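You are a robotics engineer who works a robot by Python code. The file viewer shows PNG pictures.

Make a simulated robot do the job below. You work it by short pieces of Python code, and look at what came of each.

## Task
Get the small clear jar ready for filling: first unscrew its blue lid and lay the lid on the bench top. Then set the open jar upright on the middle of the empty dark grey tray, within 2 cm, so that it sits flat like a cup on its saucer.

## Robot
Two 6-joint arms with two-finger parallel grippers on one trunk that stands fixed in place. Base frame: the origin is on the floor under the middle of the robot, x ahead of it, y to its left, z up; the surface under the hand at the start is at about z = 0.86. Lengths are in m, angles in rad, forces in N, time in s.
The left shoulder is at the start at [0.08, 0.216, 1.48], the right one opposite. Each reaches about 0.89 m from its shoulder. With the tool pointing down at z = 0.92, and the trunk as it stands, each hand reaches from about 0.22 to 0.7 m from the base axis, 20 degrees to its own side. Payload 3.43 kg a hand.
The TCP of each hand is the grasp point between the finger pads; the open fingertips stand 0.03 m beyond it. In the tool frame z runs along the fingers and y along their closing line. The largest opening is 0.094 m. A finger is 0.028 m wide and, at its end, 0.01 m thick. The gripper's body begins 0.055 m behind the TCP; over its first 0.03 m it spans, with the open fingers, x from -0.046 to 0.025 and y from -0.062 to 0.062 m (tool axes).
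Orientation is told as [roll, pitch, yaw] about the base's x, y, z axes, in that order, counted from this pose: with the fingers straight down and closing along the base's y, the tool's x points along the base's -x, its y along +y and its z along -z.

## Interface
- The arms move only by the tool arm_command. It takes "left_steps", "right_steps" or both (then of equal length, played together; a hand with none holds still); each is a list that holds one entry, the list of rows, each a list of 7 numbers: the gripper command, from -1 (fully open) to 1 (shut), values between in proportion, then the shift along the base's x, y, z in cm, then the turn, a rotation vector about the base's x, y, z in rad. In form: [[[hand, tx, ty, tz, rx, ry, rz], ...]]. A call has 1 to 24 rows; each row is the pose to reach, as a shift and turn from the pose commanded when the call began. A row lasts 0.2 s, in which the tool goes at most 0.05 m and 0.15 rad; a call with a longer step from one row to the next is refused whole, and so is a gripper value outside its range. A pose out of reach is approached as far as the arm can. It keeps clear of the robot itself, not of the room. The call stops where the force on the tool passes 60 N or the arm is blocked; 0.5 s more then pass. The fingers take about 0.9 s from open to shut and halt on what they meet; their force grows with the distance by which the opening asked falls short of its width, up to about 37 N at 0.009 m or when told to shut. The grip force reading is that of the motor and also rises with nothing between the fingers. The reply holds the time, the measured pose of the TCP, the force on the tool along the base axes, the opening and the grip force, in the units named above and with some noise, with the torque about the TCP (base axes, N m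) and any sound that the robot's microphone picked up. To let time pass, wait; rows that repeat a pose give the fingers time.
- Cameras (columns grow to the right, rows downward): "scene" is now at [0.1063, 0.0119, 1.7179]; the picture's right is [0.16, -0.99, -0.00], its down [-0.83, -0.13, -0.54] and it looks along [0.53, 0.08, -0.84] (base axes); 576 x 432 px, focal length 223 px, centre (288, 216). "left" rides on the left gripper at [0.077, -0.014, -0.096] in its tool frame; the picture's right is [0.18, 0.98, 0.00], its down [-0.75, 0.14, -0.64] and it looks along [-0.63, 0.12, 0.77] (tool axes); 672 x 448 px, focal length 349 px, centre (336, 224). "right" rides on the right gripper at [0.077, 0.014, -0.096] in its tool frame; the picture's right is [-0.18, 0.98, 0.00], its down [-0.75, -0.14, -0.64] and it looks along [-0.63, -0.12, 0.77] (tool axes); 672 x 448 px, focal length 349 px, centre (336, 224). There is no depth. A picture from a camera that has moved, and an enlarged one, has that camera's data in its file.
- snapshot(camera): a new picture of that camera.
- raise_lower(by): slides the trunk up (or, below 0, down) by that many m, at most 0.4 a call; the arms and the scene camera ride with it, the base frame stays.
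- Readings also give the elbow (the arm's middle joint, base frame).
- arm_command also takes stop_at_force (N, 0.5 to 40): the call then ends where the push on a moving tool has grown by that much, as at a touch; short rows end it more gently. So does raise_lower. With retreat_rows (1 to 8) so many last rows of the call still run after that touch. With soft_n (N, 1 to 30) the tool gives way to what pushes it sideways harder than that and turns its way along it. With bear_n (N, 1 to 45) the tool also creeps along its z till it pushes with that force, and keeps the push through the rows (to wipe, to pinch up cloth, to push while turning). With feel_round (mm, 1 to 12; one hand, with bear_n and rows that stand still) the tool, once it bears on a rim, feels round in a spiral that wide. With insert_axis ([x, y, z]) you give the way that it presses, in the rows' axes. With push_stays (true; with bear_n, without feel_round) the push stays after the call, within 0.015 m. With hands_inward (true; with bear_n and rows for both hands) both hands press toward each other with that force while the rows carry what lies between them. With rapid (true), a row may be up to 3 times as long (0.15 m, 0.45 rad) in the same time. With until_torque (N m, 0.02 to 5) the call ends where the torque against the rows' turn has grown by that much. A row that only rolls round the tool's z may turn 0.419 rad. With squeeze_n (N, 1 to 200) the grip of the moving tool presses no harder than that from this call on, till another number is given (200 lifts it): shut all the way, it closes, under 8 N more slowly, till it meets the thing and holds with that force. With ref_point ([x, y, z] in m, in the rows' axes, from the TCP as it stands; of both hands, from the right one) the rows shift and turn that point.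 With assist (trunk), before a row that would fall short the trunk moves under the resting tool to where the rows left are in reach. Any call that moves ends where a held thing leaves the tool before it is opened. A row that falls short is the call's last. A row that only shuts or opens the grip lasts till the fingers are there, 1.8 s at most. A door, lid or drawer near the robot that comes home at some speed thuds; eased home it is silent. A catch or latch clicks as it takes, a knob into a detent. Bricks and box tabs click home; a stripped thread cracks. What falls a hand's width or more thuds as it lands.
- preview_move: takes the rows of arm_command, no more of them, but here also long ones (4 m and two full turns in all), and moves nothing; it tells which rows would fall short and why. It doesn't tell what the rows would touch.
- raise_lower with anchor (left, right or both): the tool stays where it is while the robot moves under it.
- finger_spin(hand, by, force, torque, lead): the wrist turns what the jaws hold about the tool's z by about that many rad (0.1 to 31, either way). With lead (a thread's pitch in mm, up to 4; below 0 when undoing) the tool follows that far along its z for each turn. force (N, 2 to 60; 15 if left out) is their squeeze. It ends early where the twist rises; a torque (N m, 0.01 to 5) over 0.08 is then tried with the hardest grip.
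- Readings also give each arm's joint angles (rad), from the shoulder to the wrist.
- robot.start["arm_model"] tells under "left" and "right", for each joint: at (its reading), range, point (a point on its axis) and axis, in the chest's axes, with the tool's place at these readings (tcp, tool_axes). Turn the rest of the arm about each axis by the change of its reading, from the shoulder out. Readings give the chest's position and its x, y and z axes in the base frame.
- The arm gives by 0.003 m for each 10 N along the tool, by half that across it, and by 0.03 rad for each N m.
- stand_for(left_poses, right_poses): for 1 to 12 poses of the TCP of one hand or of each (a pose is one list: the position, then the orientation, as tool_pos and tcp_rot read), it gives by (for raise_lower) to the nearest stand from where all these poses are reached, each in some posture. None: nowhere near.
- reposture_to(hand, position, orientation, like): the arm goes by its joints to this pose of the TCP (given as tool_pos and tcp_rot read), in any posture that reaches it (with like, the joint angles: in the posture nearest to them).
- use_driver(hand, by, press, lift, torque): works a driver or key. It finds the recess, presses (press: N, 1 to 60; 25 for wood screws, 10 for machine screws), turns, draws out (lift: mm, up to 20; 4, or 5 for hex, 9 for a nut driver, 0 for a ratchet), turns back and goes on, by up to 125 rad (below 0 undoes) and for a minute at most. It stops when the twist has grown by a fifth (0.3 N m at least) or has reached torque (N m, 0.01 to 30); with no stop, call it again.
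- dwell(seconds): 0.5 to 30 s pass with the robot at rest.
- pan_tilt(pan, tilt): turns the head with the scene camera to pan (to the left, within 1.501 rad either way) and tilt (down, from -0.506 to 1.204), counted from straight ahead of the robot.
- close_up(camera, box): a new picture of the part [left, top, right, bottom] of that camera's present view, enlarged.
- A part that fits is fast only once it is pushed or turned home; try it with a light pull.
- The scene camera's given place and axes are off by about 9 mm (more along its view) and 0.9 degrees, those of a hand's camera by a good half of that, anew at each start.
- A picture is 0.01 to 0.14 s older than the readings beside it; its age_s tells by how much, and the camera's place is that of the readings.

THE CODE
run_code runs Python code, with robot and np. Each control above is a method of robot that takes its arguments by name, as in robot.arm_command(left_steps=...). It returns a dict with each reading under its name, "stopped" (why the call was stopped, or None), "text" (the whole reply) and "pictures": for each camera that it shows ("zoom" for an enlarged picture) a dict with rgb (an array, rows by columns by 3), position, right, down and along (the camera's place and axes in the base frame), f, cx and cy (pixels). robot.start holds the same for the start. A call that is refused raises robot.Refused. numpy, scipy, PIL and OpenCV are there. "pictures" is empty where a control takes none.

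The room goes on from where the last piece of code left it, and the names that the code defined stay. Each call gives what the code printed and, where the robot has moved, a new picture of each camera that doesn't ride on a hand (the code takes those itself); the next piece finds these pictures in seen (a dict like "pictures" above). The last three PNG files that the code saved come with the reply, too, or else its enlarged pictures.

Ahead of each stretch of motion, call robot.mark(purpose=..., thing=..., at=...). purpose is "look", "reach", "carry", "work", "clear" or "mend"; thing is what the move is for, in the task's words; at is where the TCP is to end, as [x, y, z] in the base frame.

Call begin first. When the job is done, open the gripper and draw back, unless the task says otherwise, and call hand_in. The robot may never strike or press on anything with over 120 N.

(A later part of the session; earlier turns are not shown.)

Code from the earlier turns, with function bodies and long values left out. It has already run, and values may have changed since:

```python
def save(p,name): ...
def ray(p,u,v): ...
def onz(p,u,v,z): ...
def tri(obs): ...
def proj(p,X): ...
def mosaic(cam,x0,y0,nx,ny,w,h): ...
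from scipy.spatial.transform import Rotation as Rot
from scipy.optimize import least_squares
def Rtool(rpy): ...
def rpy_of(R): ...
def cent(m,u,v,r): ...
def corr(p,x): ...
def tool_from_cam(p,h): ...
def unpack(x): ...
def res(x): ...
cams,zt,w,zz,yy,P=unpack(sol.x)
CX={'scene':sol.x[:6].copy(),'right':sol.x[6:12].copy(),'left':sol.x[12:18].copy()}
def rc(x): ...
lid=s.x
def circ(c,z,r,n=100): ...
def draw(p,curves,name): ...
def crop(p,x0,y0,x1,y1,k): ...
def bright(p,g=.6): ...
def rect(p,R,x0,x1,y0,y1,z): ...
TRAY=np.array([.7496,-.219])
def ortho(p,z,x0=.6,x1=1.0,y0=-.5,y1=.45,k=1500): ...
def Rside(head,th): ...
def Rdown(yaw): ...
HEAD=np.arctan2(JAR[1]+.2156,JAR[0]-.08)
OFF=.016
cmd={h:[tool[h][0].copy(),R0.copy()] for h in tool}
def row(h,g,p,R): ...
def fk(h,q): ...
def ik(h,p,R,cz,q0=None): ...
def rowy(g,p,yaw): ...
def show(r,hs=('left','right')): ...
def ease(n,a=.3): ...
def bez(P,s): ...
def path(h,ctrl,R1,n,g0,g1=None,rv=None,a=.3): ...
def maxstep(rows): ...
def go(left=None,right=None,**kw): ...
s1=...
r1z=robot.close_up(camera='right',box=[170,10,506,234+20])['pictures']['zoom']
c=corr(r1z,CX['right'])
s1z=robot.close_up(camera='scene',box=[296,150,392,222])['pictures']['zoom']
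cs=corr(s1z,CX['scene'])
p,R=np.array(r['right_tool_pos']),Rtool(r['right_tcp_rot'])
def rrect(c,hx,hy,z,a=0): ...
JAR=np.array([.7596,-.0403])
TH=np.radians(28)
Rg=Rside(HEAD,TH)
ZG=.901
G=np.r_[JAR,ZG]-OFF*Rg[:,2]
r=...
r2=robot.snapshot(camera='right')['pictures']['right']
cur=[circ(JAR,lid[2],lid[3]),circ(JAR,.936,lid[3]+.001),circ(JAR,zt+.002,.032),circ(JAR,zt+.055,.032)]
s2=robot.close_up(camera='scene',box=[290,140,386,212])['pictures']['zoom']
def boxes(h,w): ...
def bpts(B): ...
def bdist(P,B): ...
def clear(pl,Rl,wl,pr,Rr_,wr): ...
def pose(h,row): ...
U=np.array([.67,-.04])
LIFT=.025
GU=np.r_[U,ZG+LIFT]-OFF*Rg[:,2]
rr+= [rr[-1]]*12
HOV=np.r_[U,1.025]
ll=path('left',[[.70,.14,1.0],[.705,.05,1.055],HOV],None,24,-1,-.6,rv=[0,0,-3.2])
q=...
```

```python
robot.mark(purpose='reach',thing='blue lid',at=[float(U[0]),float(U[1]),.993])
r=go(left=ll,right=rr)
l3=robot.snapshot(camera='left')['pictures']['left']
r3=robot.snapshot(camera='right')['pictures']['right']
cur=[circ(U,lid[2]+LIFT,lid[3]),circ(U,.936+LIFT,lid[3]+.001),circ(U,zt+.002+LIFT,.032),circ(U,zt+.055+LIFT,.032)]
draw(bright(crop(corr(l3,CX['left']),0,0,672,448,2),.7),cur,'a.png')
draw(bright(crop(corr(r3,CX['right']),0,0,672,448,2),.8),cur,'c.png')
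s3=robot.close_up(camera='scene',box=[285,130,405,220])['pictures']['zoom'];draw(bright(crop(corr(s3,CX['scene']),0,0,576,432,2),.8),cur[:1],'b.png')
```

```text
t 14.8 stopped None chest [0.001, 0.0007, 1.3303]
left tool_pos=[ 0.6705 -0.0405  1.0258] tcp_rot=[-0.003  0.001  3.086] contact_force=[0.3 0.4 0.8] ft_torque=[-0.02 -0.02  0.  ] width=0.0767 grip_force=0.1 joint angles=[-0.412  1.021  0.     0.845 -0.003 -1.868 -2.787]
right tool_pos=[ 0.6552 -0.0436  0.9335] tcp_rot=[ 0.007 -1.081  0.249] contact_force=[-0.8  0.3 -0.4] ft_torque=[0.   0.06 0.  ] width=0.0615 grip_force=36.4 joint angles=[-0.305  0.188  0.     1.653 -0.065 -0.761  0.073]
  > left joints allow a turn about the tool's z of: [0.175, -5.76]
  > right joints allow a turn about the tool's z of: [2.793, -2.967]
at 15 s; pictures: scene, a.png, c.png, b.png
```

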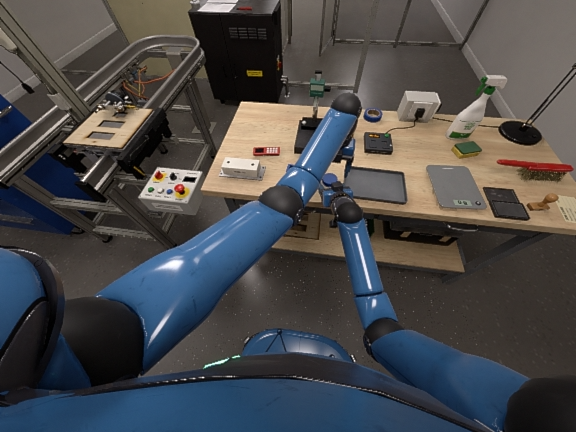

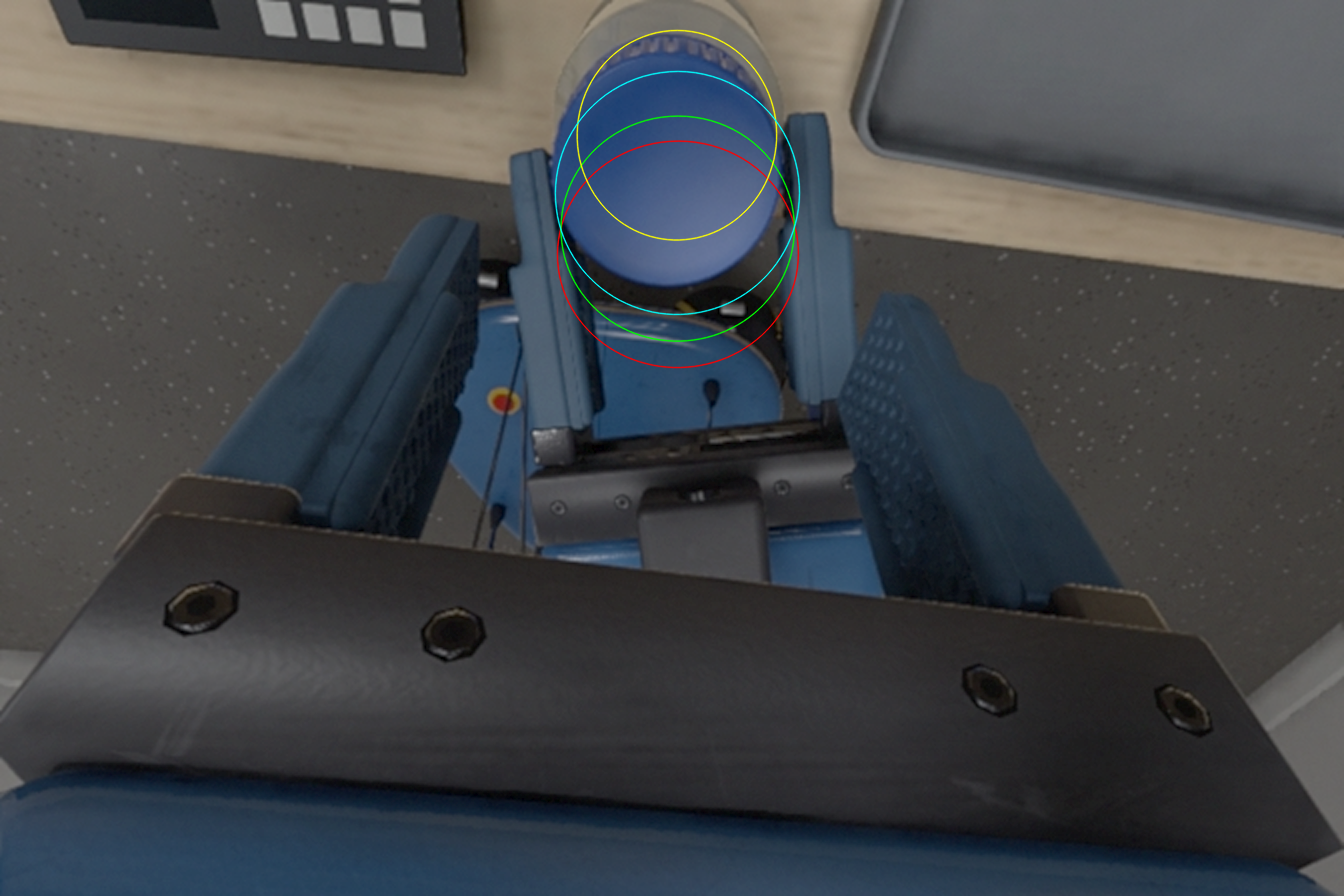

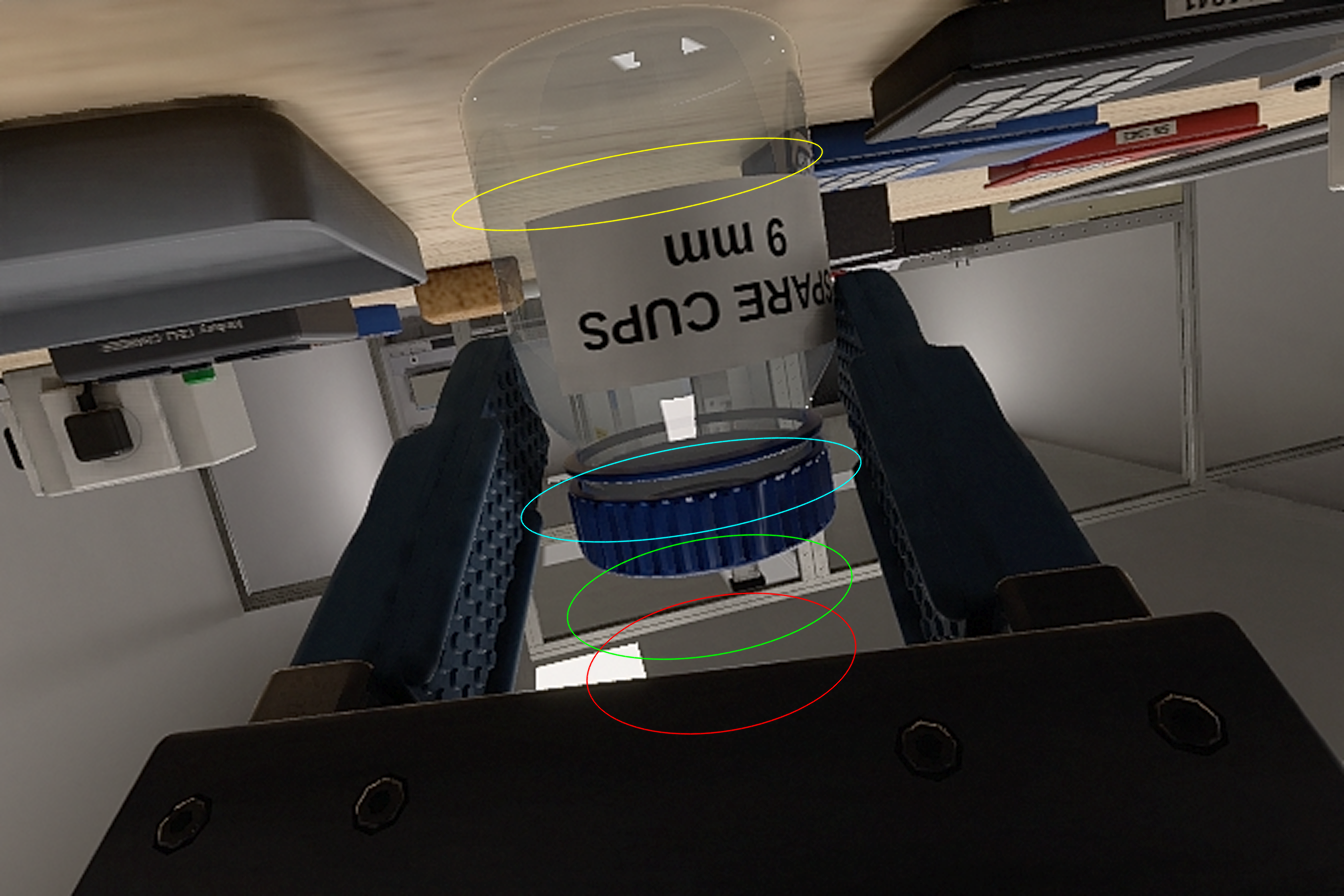

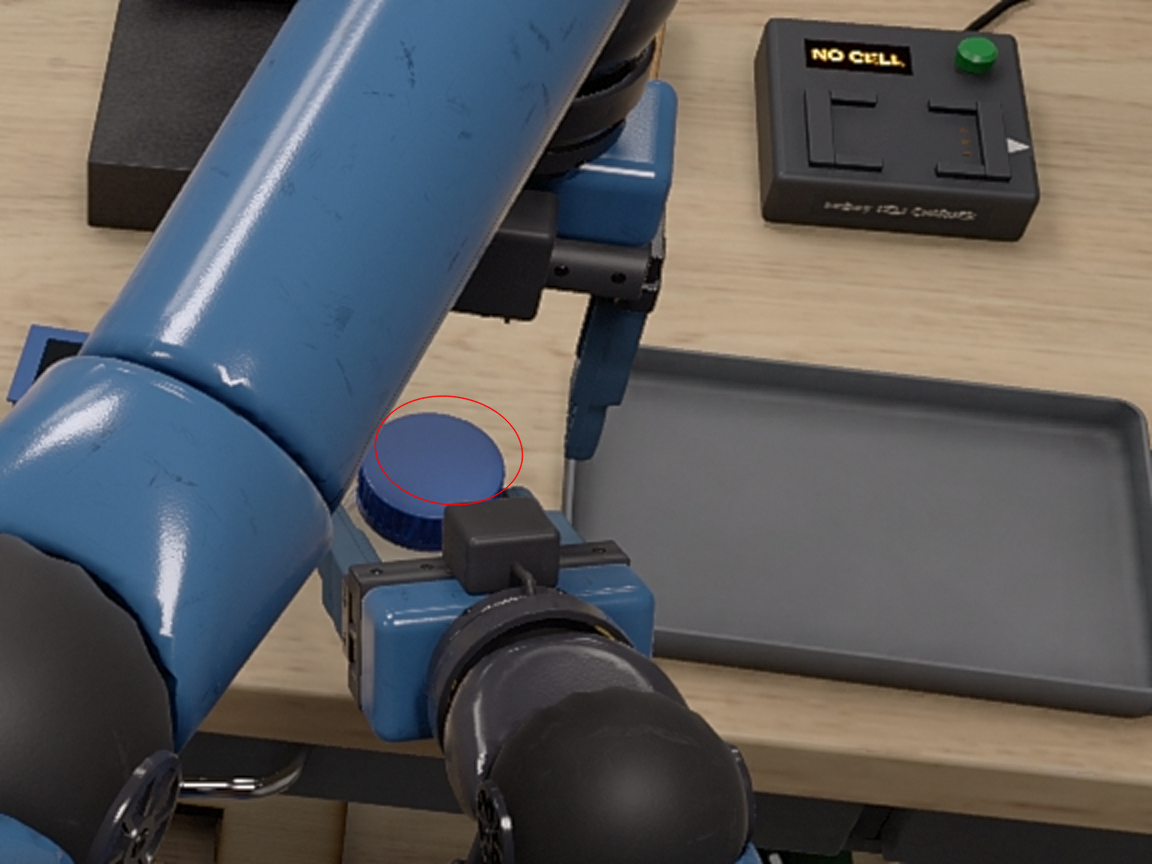

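```python
l4=robot.close_up(camera='left',box=[210,0,480,180])['pictures']['zoom']
rr4=robot.close_up(camera='right',box=[110,0,560,300]);r4=rr4['pictures']['zoom'];print(rr4['text'])
s4=robot.close_up(camera='scene',box=[300,155,372,209])['pictures']['zoom']
cl=crop(corr(l4,CX['left']),0,0,672,448,2);cr=crop(corr(r4,CX['right']),0,0,672,448,2);cs=crop(corr(s4,CX['scene']),0,0,576,432,2)
draw(bright(cl,.7),[],'a.png');draw(bright(cr,.7),[],'b.png');draw(bright(cs,.7),[],'c.png')
```

```text
1.49 times; it has an f, cx and cy of its own
at 15 s; pictures: a.png, b.png, c.png
```

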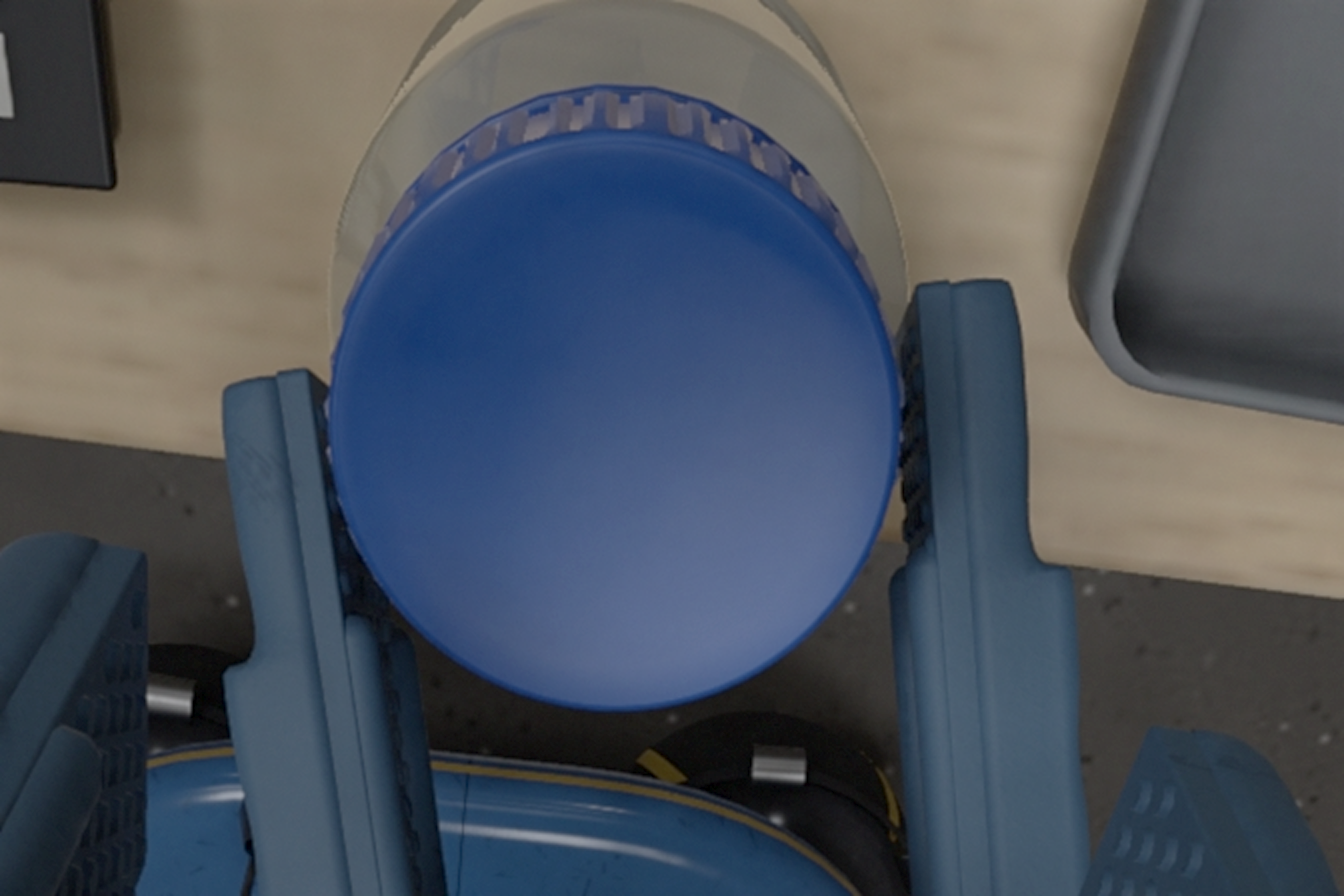

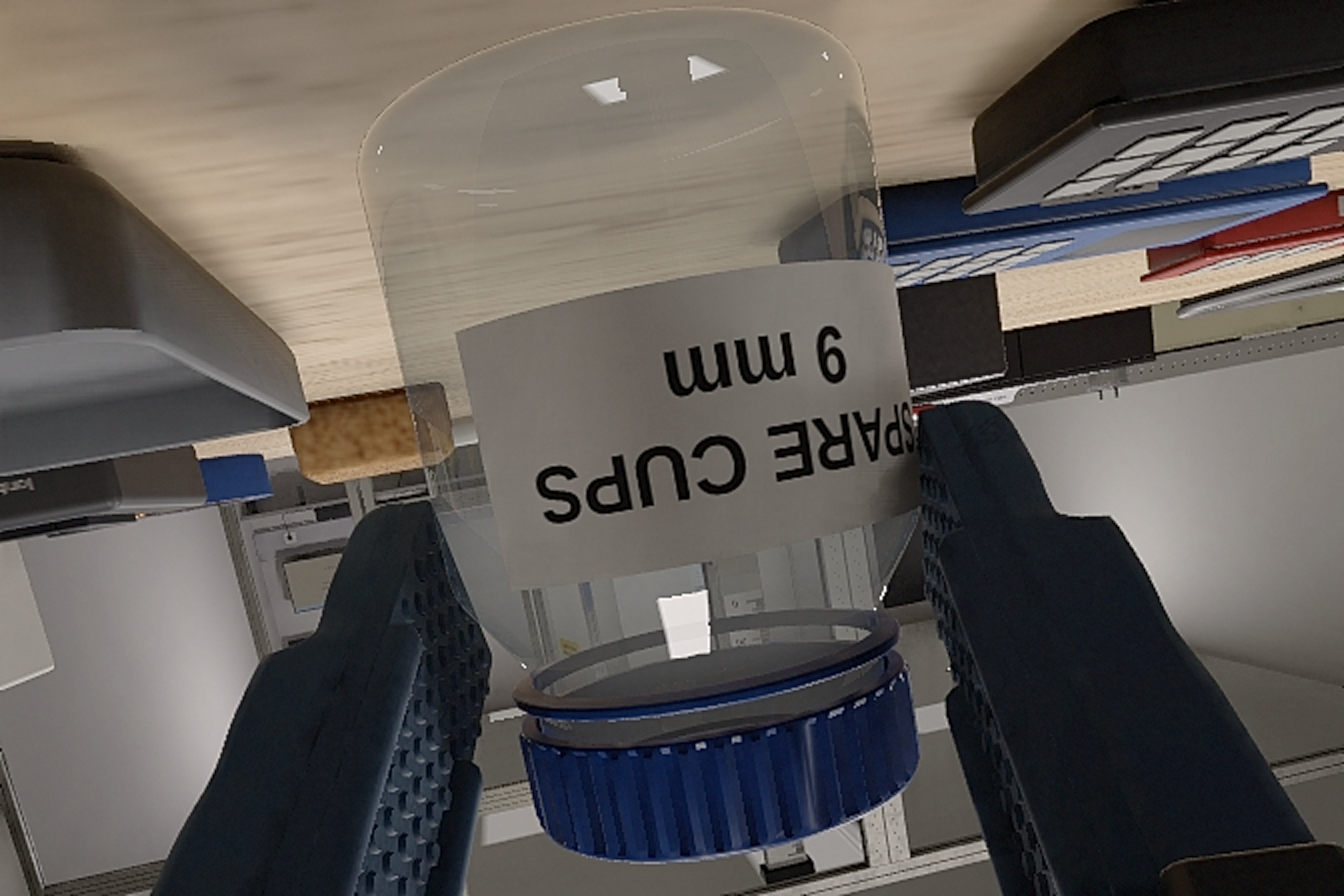

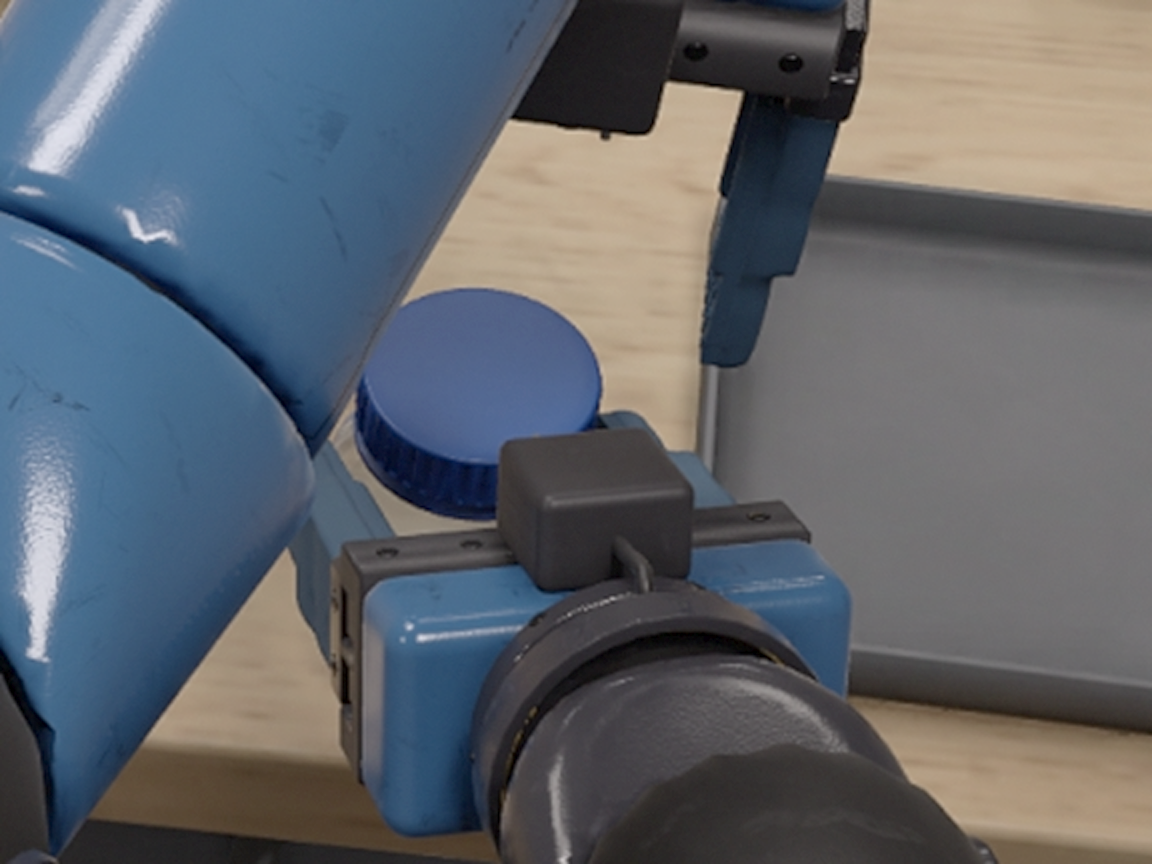

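```python
from scipy.spatial import cKDTree
def jcirc(x,d,rad,n=1500):
    R=Rot.from_rotvec([x[3],x[4],0]).as_matrix();return np.array(x[:3])+circ([0,0],-d,rad,n)@R.T
def pdist(c,X,uv):
    P=proj(c,X);uv=np.array(uv,float);_,i=cKDTree(P[:-1]).query(uv);t=P[i+1]-P[i];t/=np.linalg.norm(t,axis=1)[:,None];d=uv-P[i]
    return (t[:,0]*d[:,1]-t[:,1]*d[:,0])/c['f']*np.linalg.norm(X[0]-c['position'])*1000
def fitjar(obs,x0):
    f=lambda x:np.concatenate([pdist(c,jcirc(x,d,rad),uv) for c,d,rad,uv in obs])
    s=least_squares(f,x0,x_scale=[.001,.001,.001,.02,.02]);return s.x,np.round(s.fun,1)
obs=[(cl,.001,.027,[(332,430),(898,420),(615,130),(620,712),(415,212),(820,215),(410,625),(830,612)]),
(cs,.001,.027,[(365,375),(601,380),(475,288),(470,461),(560,315),(400,435),(410,304)]),
(cr,.001,.027,[(650,861),(560,845),(800,838),(900,790)]),
(cr,.018,.028,[(514,697),(899,625),(620,720),(780,692),(800,610),(620,642)]),
(cr,.089,.030,[(690,8),(560,27),(450,65),(380,115),(800,22),(850,55)])]
x,e=fitjar(obs,[.68,-.038,.955,0,0]);print(x,e)
print('bottom centre',jcirc(x,.091,0)[0],'lowest',jcirc(x,.091,.029)[:,2].min())
p,R=np.array(r['right_tool_pos']),Rtool(r['right_tcp_rot'])
print('axis in tool',[(jcirc(x,d,0)[0]-p)@R for d in (.033,.04,.05)])
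cur=[jcirc(x,.001,.027),jcirc(x,.018,.028),jcirc(x,.089,.03),jcirc(x,.034,.032)]
draw(bright(cl,.7),cur,'a.png');draw(bright(cr,.7),cur,'b.png')
```

```text
[ 0.6818 -0.0364  0.9532  0.0012 -0.0028] [ 0.5 -0.5 -1.1  1.3 -0.3 -0.7  1.5  0.5 -1.   0.4  0.8 -1.7  0.8 -1.2
  0.1 -0.3  0.3 -0.1  0.2  0.6 -0.5  0.8  1.2 -1.8 -1.3  0.2  0.1  0.
 -0.2 -0.6  0.1]
bottom centre [ 0.6821 -0.0363  0.8622] lowest 0.862112997868407
axis in tool [array([-0.0013,  0.0002,  0.0307]), array([0.0049, 0.0002, 0.034 ]), array([0.0137, 0.0002, 0.0387])]
at 15 s; pictures: a.png, b.png
```

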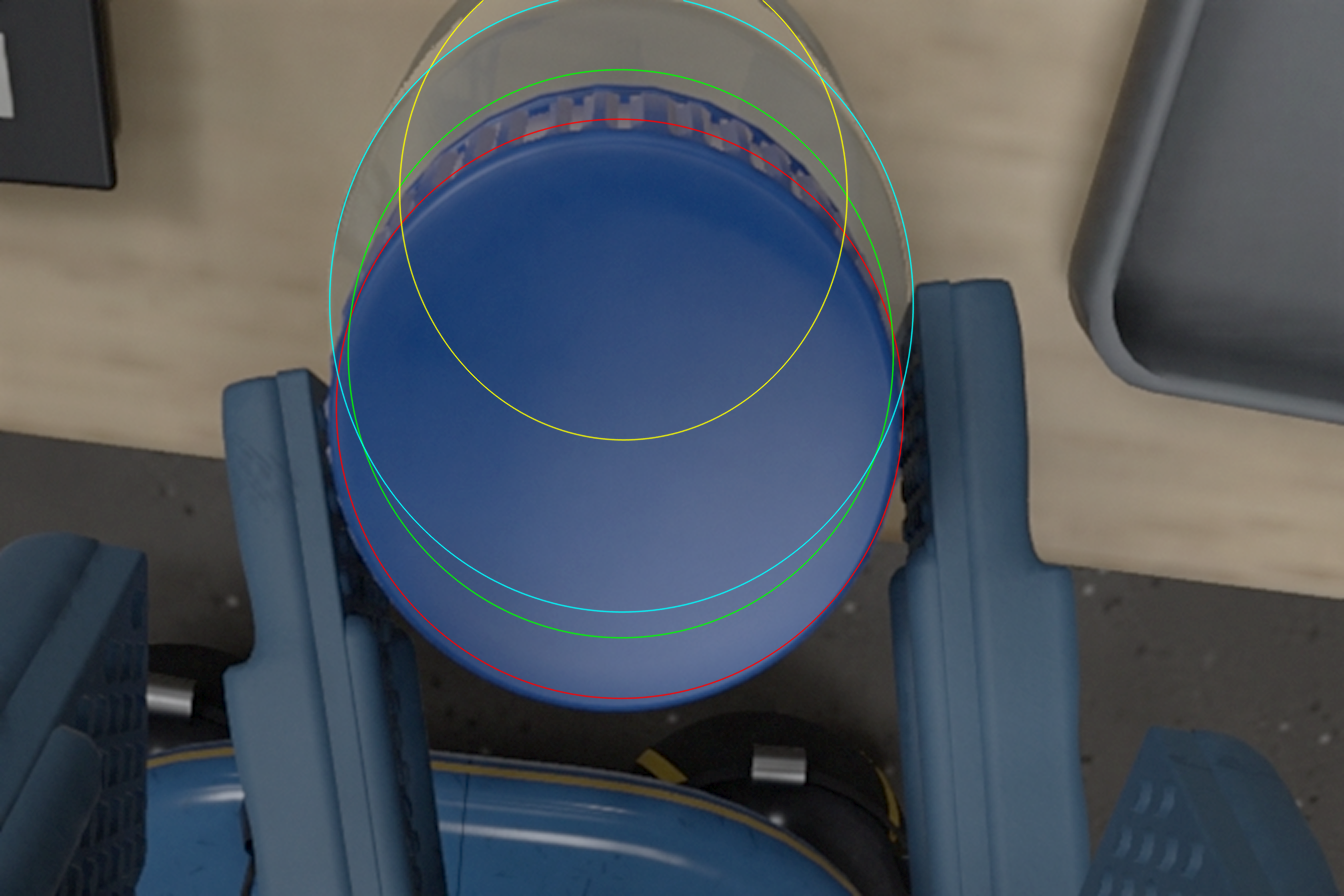

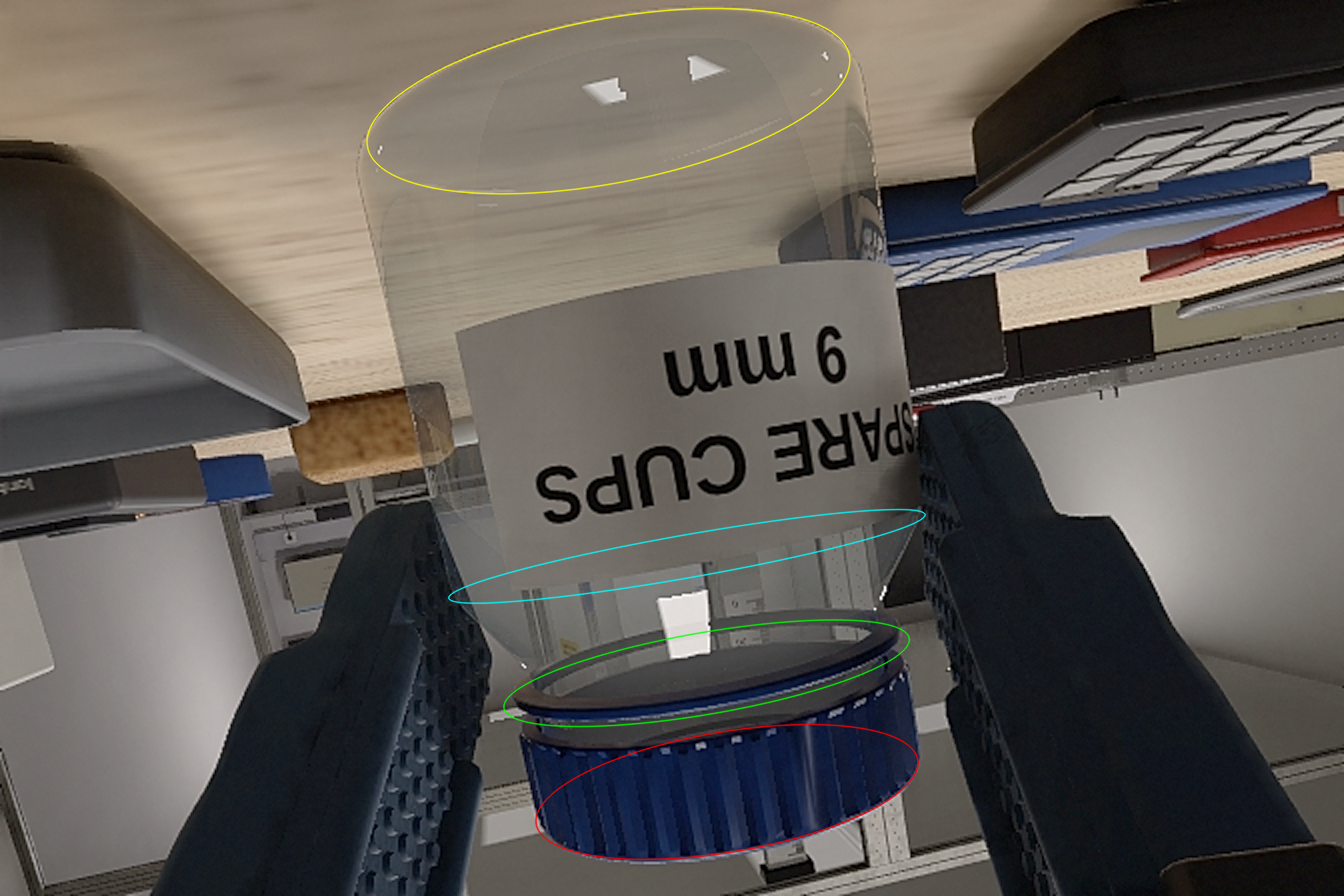

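```python
p,R=tool_from_cam(r4,'right');print(p,rpy_of(R),tool_from_cam(l4,'left')[0])
for n,a,b in (('pad start -y',(895,580),(475,765)),('pad start +y',(368,620),(950,690)),('tip -y',(918,285),(490,650)),('tip +y',(308,370),(925,590))):
    X,e=tri([(cl,*a),(cr,*b)]);print(n,(X-p)@R,e)
def ontool(c,u,v,ax,val):
    o,d=ray(c,u,v);o=(o-p)@R;d=d@R;return o+d*(val-o[ax])/d[ax]
print('near side',[ontool(cr,*uv,0,.014) for uv in ((432,501),(920,413),(400,615),(420,630),(958,525),(942,540),(1110,518),(270,655))])
print('top side',[ontool(cl,*uv,0,-.014) for uv in ((918,285),(308,370),(935,560),(895,580),(340,615),(372,622),(1072,570),(226,672),(1020,310),(224,400))])
c3=crop(corr(l3,CX['left']),0,0,672,448,2)
print('pad rear',[ontool(c3,*uv,0,-.014) for uv in ((590,425),(805,400))])
print('block top front',[ontool(c3,*uv,0,-.046) for uv in ((642,512),(760,498))],'rail',[ontool(c3,*uv,0,-.024) for uv in ((530,480),(850,447))])
print('block corner',[(tri([(c3,*a),(cs,*b)])[0]-p)@R for a,b in (((642,512),(503,441)),((760,498),(645,430)))])
f1=robot.close_up(camera='left',box=[90,90,300,290])['pictures']['zoom'];save(bright(f1,.6),'a.png')
f2=robot.close_up(camera='left',box=[230,50,460,300])['pictures']['zoom'];save(bright(crop(f2,0,0,672,448,2),.6),'b.png')
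f3=robot.close_up(camera='right',box=[380,120,580,330])['pictures']['zoom'];save(bright(f3,.5),'c.png')
```

```text
[ 0.6562 -0.0426  0.9324] [ 0.0093 -1.0795  0.2435] [ 0.6685 -0.0397  1.0265]
pad start -y [-0.0066 -0.0276 -0.0001] [0.0, 0.0]
pad start +y [-0.008   0.03    0.0024] [0.0005, 0.0005]
tip -y [-0.0114 -0.0314  0.0285] [0.0004, 0.0004]
tip +y [-0.0124  0.0318  0.0279] [0.0006, 0.0006]
near side [array([ 0.014 , -0.0309,  0.0284]), array([0.014 , 0.0318, 0.0291]), array([ 0.014 , -0.0302,  0.0038]), array([ 0.014 , -0.0272,  0.0003]), array([0.014 , 0.031 , 0.0037]), array([0.014 , 0.0289, 0.0015]), array([0.014 , 0.0454, 0.0007]), array([ 0.014 , -0.0445,  0.0001])]
top side [array([-0.014 , -0.0314,  0.0277]), array([-0.014 ,  0.0321,  0.0274]), array([-0.014 , -0.0311,  0.0008]), array([-0.014 , -0.0268, -0.0007]), array([-0.014 ,  0.0323,  0.0025]), array([-0.014 ,  0.029 ,  0.0014]), array([-0.014 , -0.0451, -0.0018]), array([-0.014 ,  0.0456, -0.002 ]), array([-0.014 , -0.0414,  0.0241]), array([-0.014 ,  0.0414,  0.0255])]
pad rear [array([-0.014 ,  0.0298, -0.0463]), array([-0.014 , -0.0302, -0.0453])]
block top front [array([-0.046 ,  0.0139, -0.0635]), array([-0.046 , -0.0143, -0.0626])] rail [array([-0.024 ,  0.0463, -0.0581]), array([-0.024 , -0.0398, -0.0574])]
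block corner [array([-0.0449,  0.0142, -0.0637]), array([-0.0444, -0.015 , -0.0632])]
at 15 s; pictures: a.png, b.png, c.png
```

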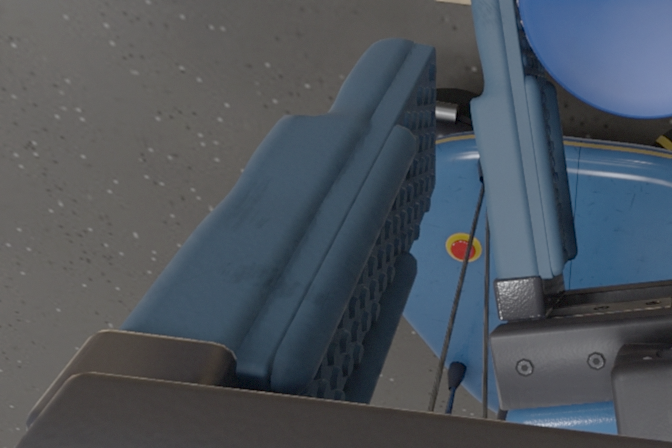

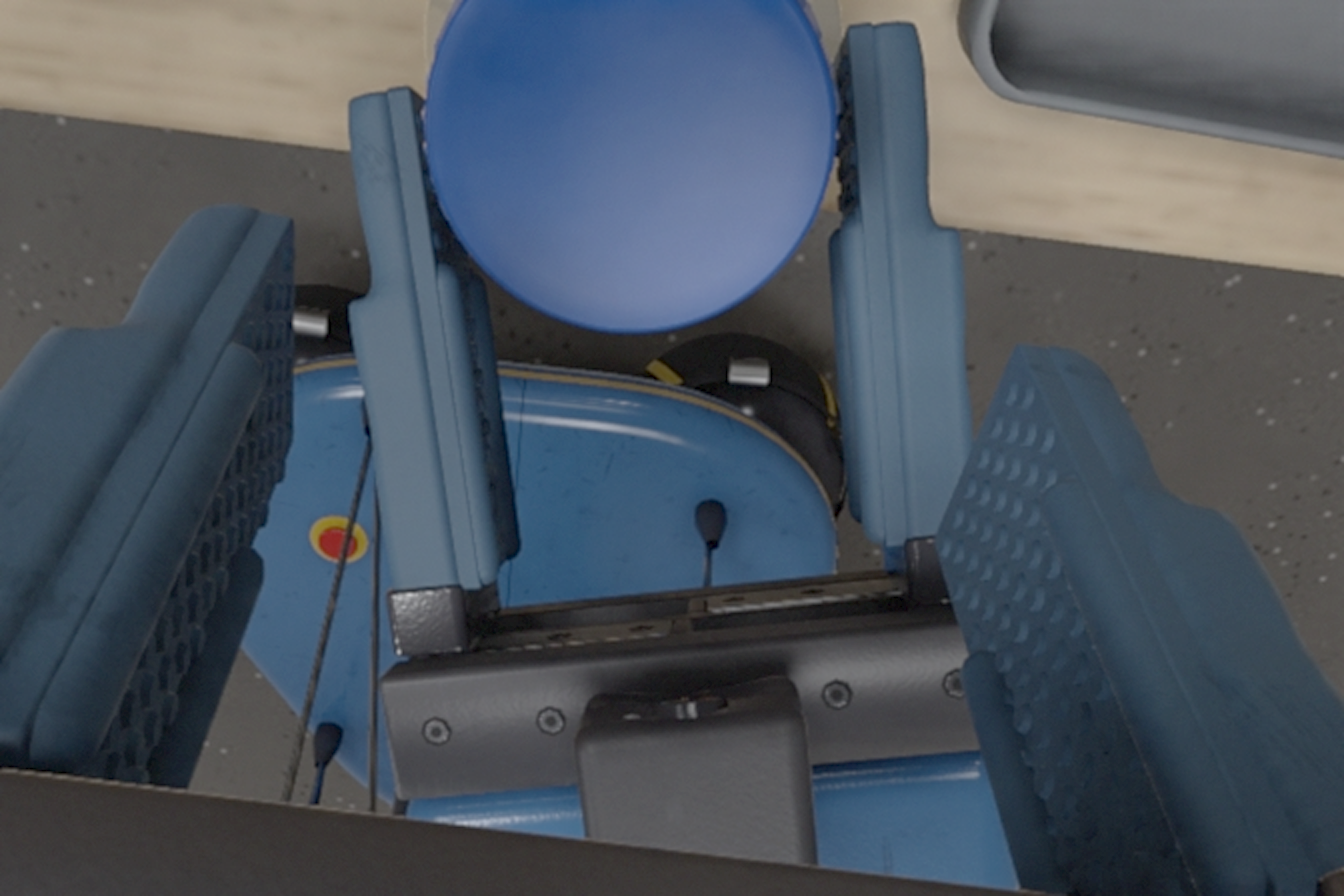

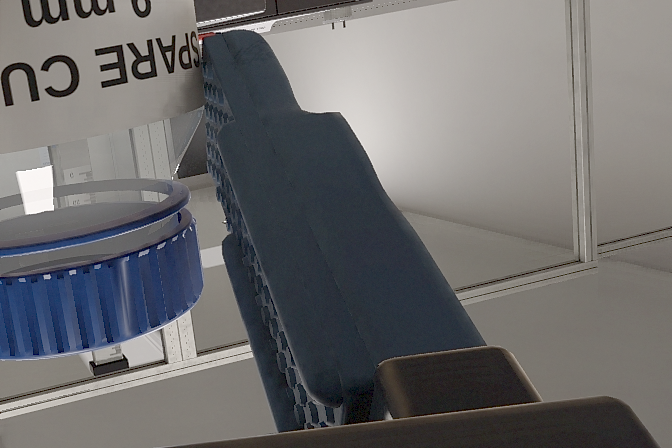

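```python
U=np.array([.6820,-.0365]);TH=np.radians(20);OFF=.002;ZG=.895;Rg=Rside(HEAD,TH)
G2=np.r_[U,ZG]-OFF*Rg[:,2]
robot.mark(purpose='mend',thing='small clear jar',at=[float(v) for v in G2])
before=[cmd['right'][0].copy(),cmd['right'][1].copy()]
r=go(right=[[1,0,0,-.1,0,0,0],[1,0,0,-.2,0,0,0],[1,0,0,-.3,0,0,0]],stop_at_force=3)
rr=[[-.68,0,0,0,0,0,0]]+path('right',[G2],Rg,5,-.68)
pv=robot.preview_move(right_steps=[rr])['text'];print(pv)
if pv.startswith('every'): r=go(right=rr)
def looks(c,dz=0):
    l=robot.snapshot(camera='left')['pictures']['left'];q=robot.snapshot(camera='right')['pictures']['right']
    cur=[circ(c,.9495+dz,.027),circ(c,.936+dz,.028),circ(c,zt+.002+dz,.030),circ(c,.916+dz,.032)]
    a=crop(corr(l,CX['left']),0,0,672,448,2);b=crop(corr(q,CX['right']),0,0,672,448,2)
    draw(bright(a,.7),cur,'a.png');draw(bright(b,.8),cur,'b.png');return a,b
l5,r5=looks(U)
```

```text
t 15.7 stopped None chest [0.001, 0.0006, 1.3302]
left tool_pos=[ 0.6705 -0.0403  1.0257] tcp_rot=[-0.003 -0.001  3.088] contact_force=[0.3 0.1 0.4] ft_torque=[0.01 0.03 0.01] width=0.0767 grip_force=0.1 joint angles=[-0.41   1.021  0.     0.845 -0.003 -1.868 -2.786]
right tool_pos=[ 0.6569 -0.0435  0.9295] tcp_rot=[ 0.007 -1.083  0.248] contact_force=[ 0.  -0.3 -1.5] ft_torque=[ 0.04  0.01 -0.02] width=0.0615 grip_force=36.3 joint angles=[-0.305  0.188  0.     1.641 -0.065 -0.749  0.073]
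  > right joints allow a turn about the tool's z of: [2.793, -2.967]
every row is in reach
t 17.7 stopped None chest [0.0011, 0.0007, 1.3302]
left tool_pos=[ 0.6706 -0.0403  1.0257] tcp_rot=[-0.003 -0.001  3.088] contact_force=[-0.2 -0.5  0.5] ft_torque=[-0.02  0.02  0.01] width=0.0767 grip_force=0.1 joint angles=[-0.41   1.021  0.     0.846 -0.003 -1.868 -2.786]
right tool_pos=[ 0.6808 -0.038   0.8965] tcp_rot=[-0.006 -1.218  0.261] contact_force=[-1.   0.4  0.1] ft_torque=[ 0.02  0.01 -0.01] width=0.0786 grip_force=0.1 joint angles=[-0.305  0.218  0.     1.412 -0.122 -0.414  0.127]
  > right joints allow a turn about the tool's z of: [2.793, -3.142]
at 18 s; pictures: scene, a.png, b.png
```

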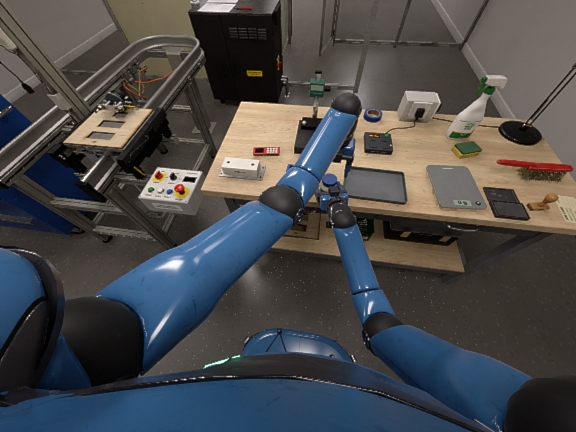

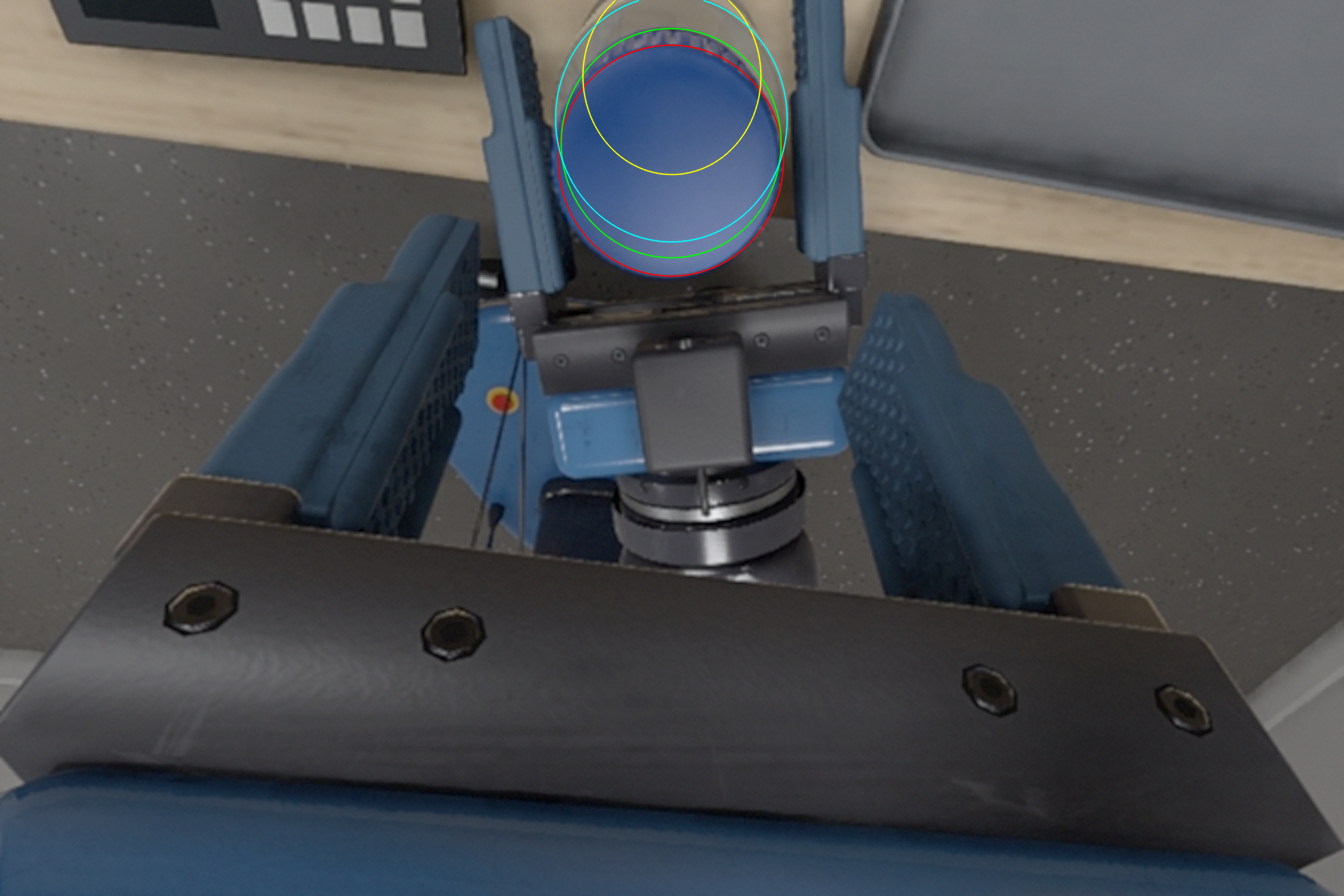

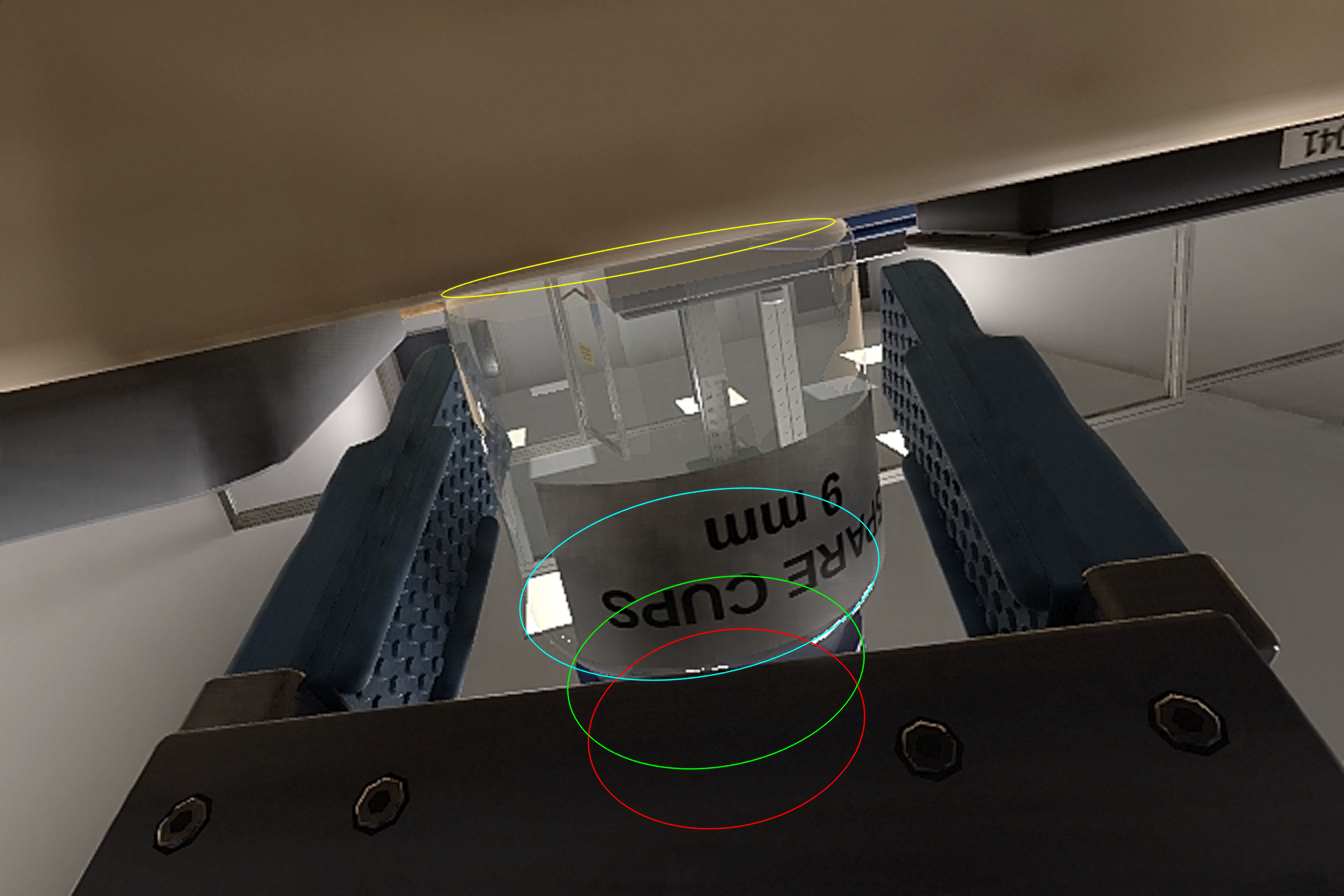

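```python
r=go(right=[[1.,0,0,0,0,0,0]])
l6,r6=looks(U)
LG=np.r_[U,.968]
ll=path('left',[np.r_[U,1.005],LG],None,6,-.6,rv=[0,0,0])
test=ll+[[-.17,*ll[-1][1:4],0,0,float(a)] for a in np.linspace(.4,5.6,14)]
print(robot.preview_move(left_steps=[test])['text']);print(ik('left',LG,cmd['left'][1],1.33,r['left_joint angles']))
```

```text
t 19.0 stopped None chest [0.0009, 0.0007, 1.3302]
left tool_pos=[ 0.6705 -0.0403  1.0258] tcp_rot=[-0.003 -0.001  3.088] contact_force=[ 0.8 -0.8  0.1] ft_torque=[ 0.    0.01 -0.01] width=0.0767 grip_force=0.1 joint angles=[-0.41   1.021  0.     0.845 -0.003 -1.868 -2.786]
right tool_pos=[ 0.6804 -0.0382  0.8961] tcp_rot=[-0.006 -1.218  0.261] contact_force=[ 0.  -0.1  1.2] ft_torque=[-0.02  0.04 -0.05] width=0.0669 grip_force=37.0 joint angles=[-0.305  0.218  0.     1.412 -0.122 -0.414  0.127]
  > right joints allow a turn about the tool's z of: [2.793, -3.142]
every row is in reach
(array([-0.3969,  1.0514,  0.    ,  0.6054,  0.0001, -1.657 , -2.8031]), 0.0)
at 19 s; pictures: scene, a.png, b.png
```

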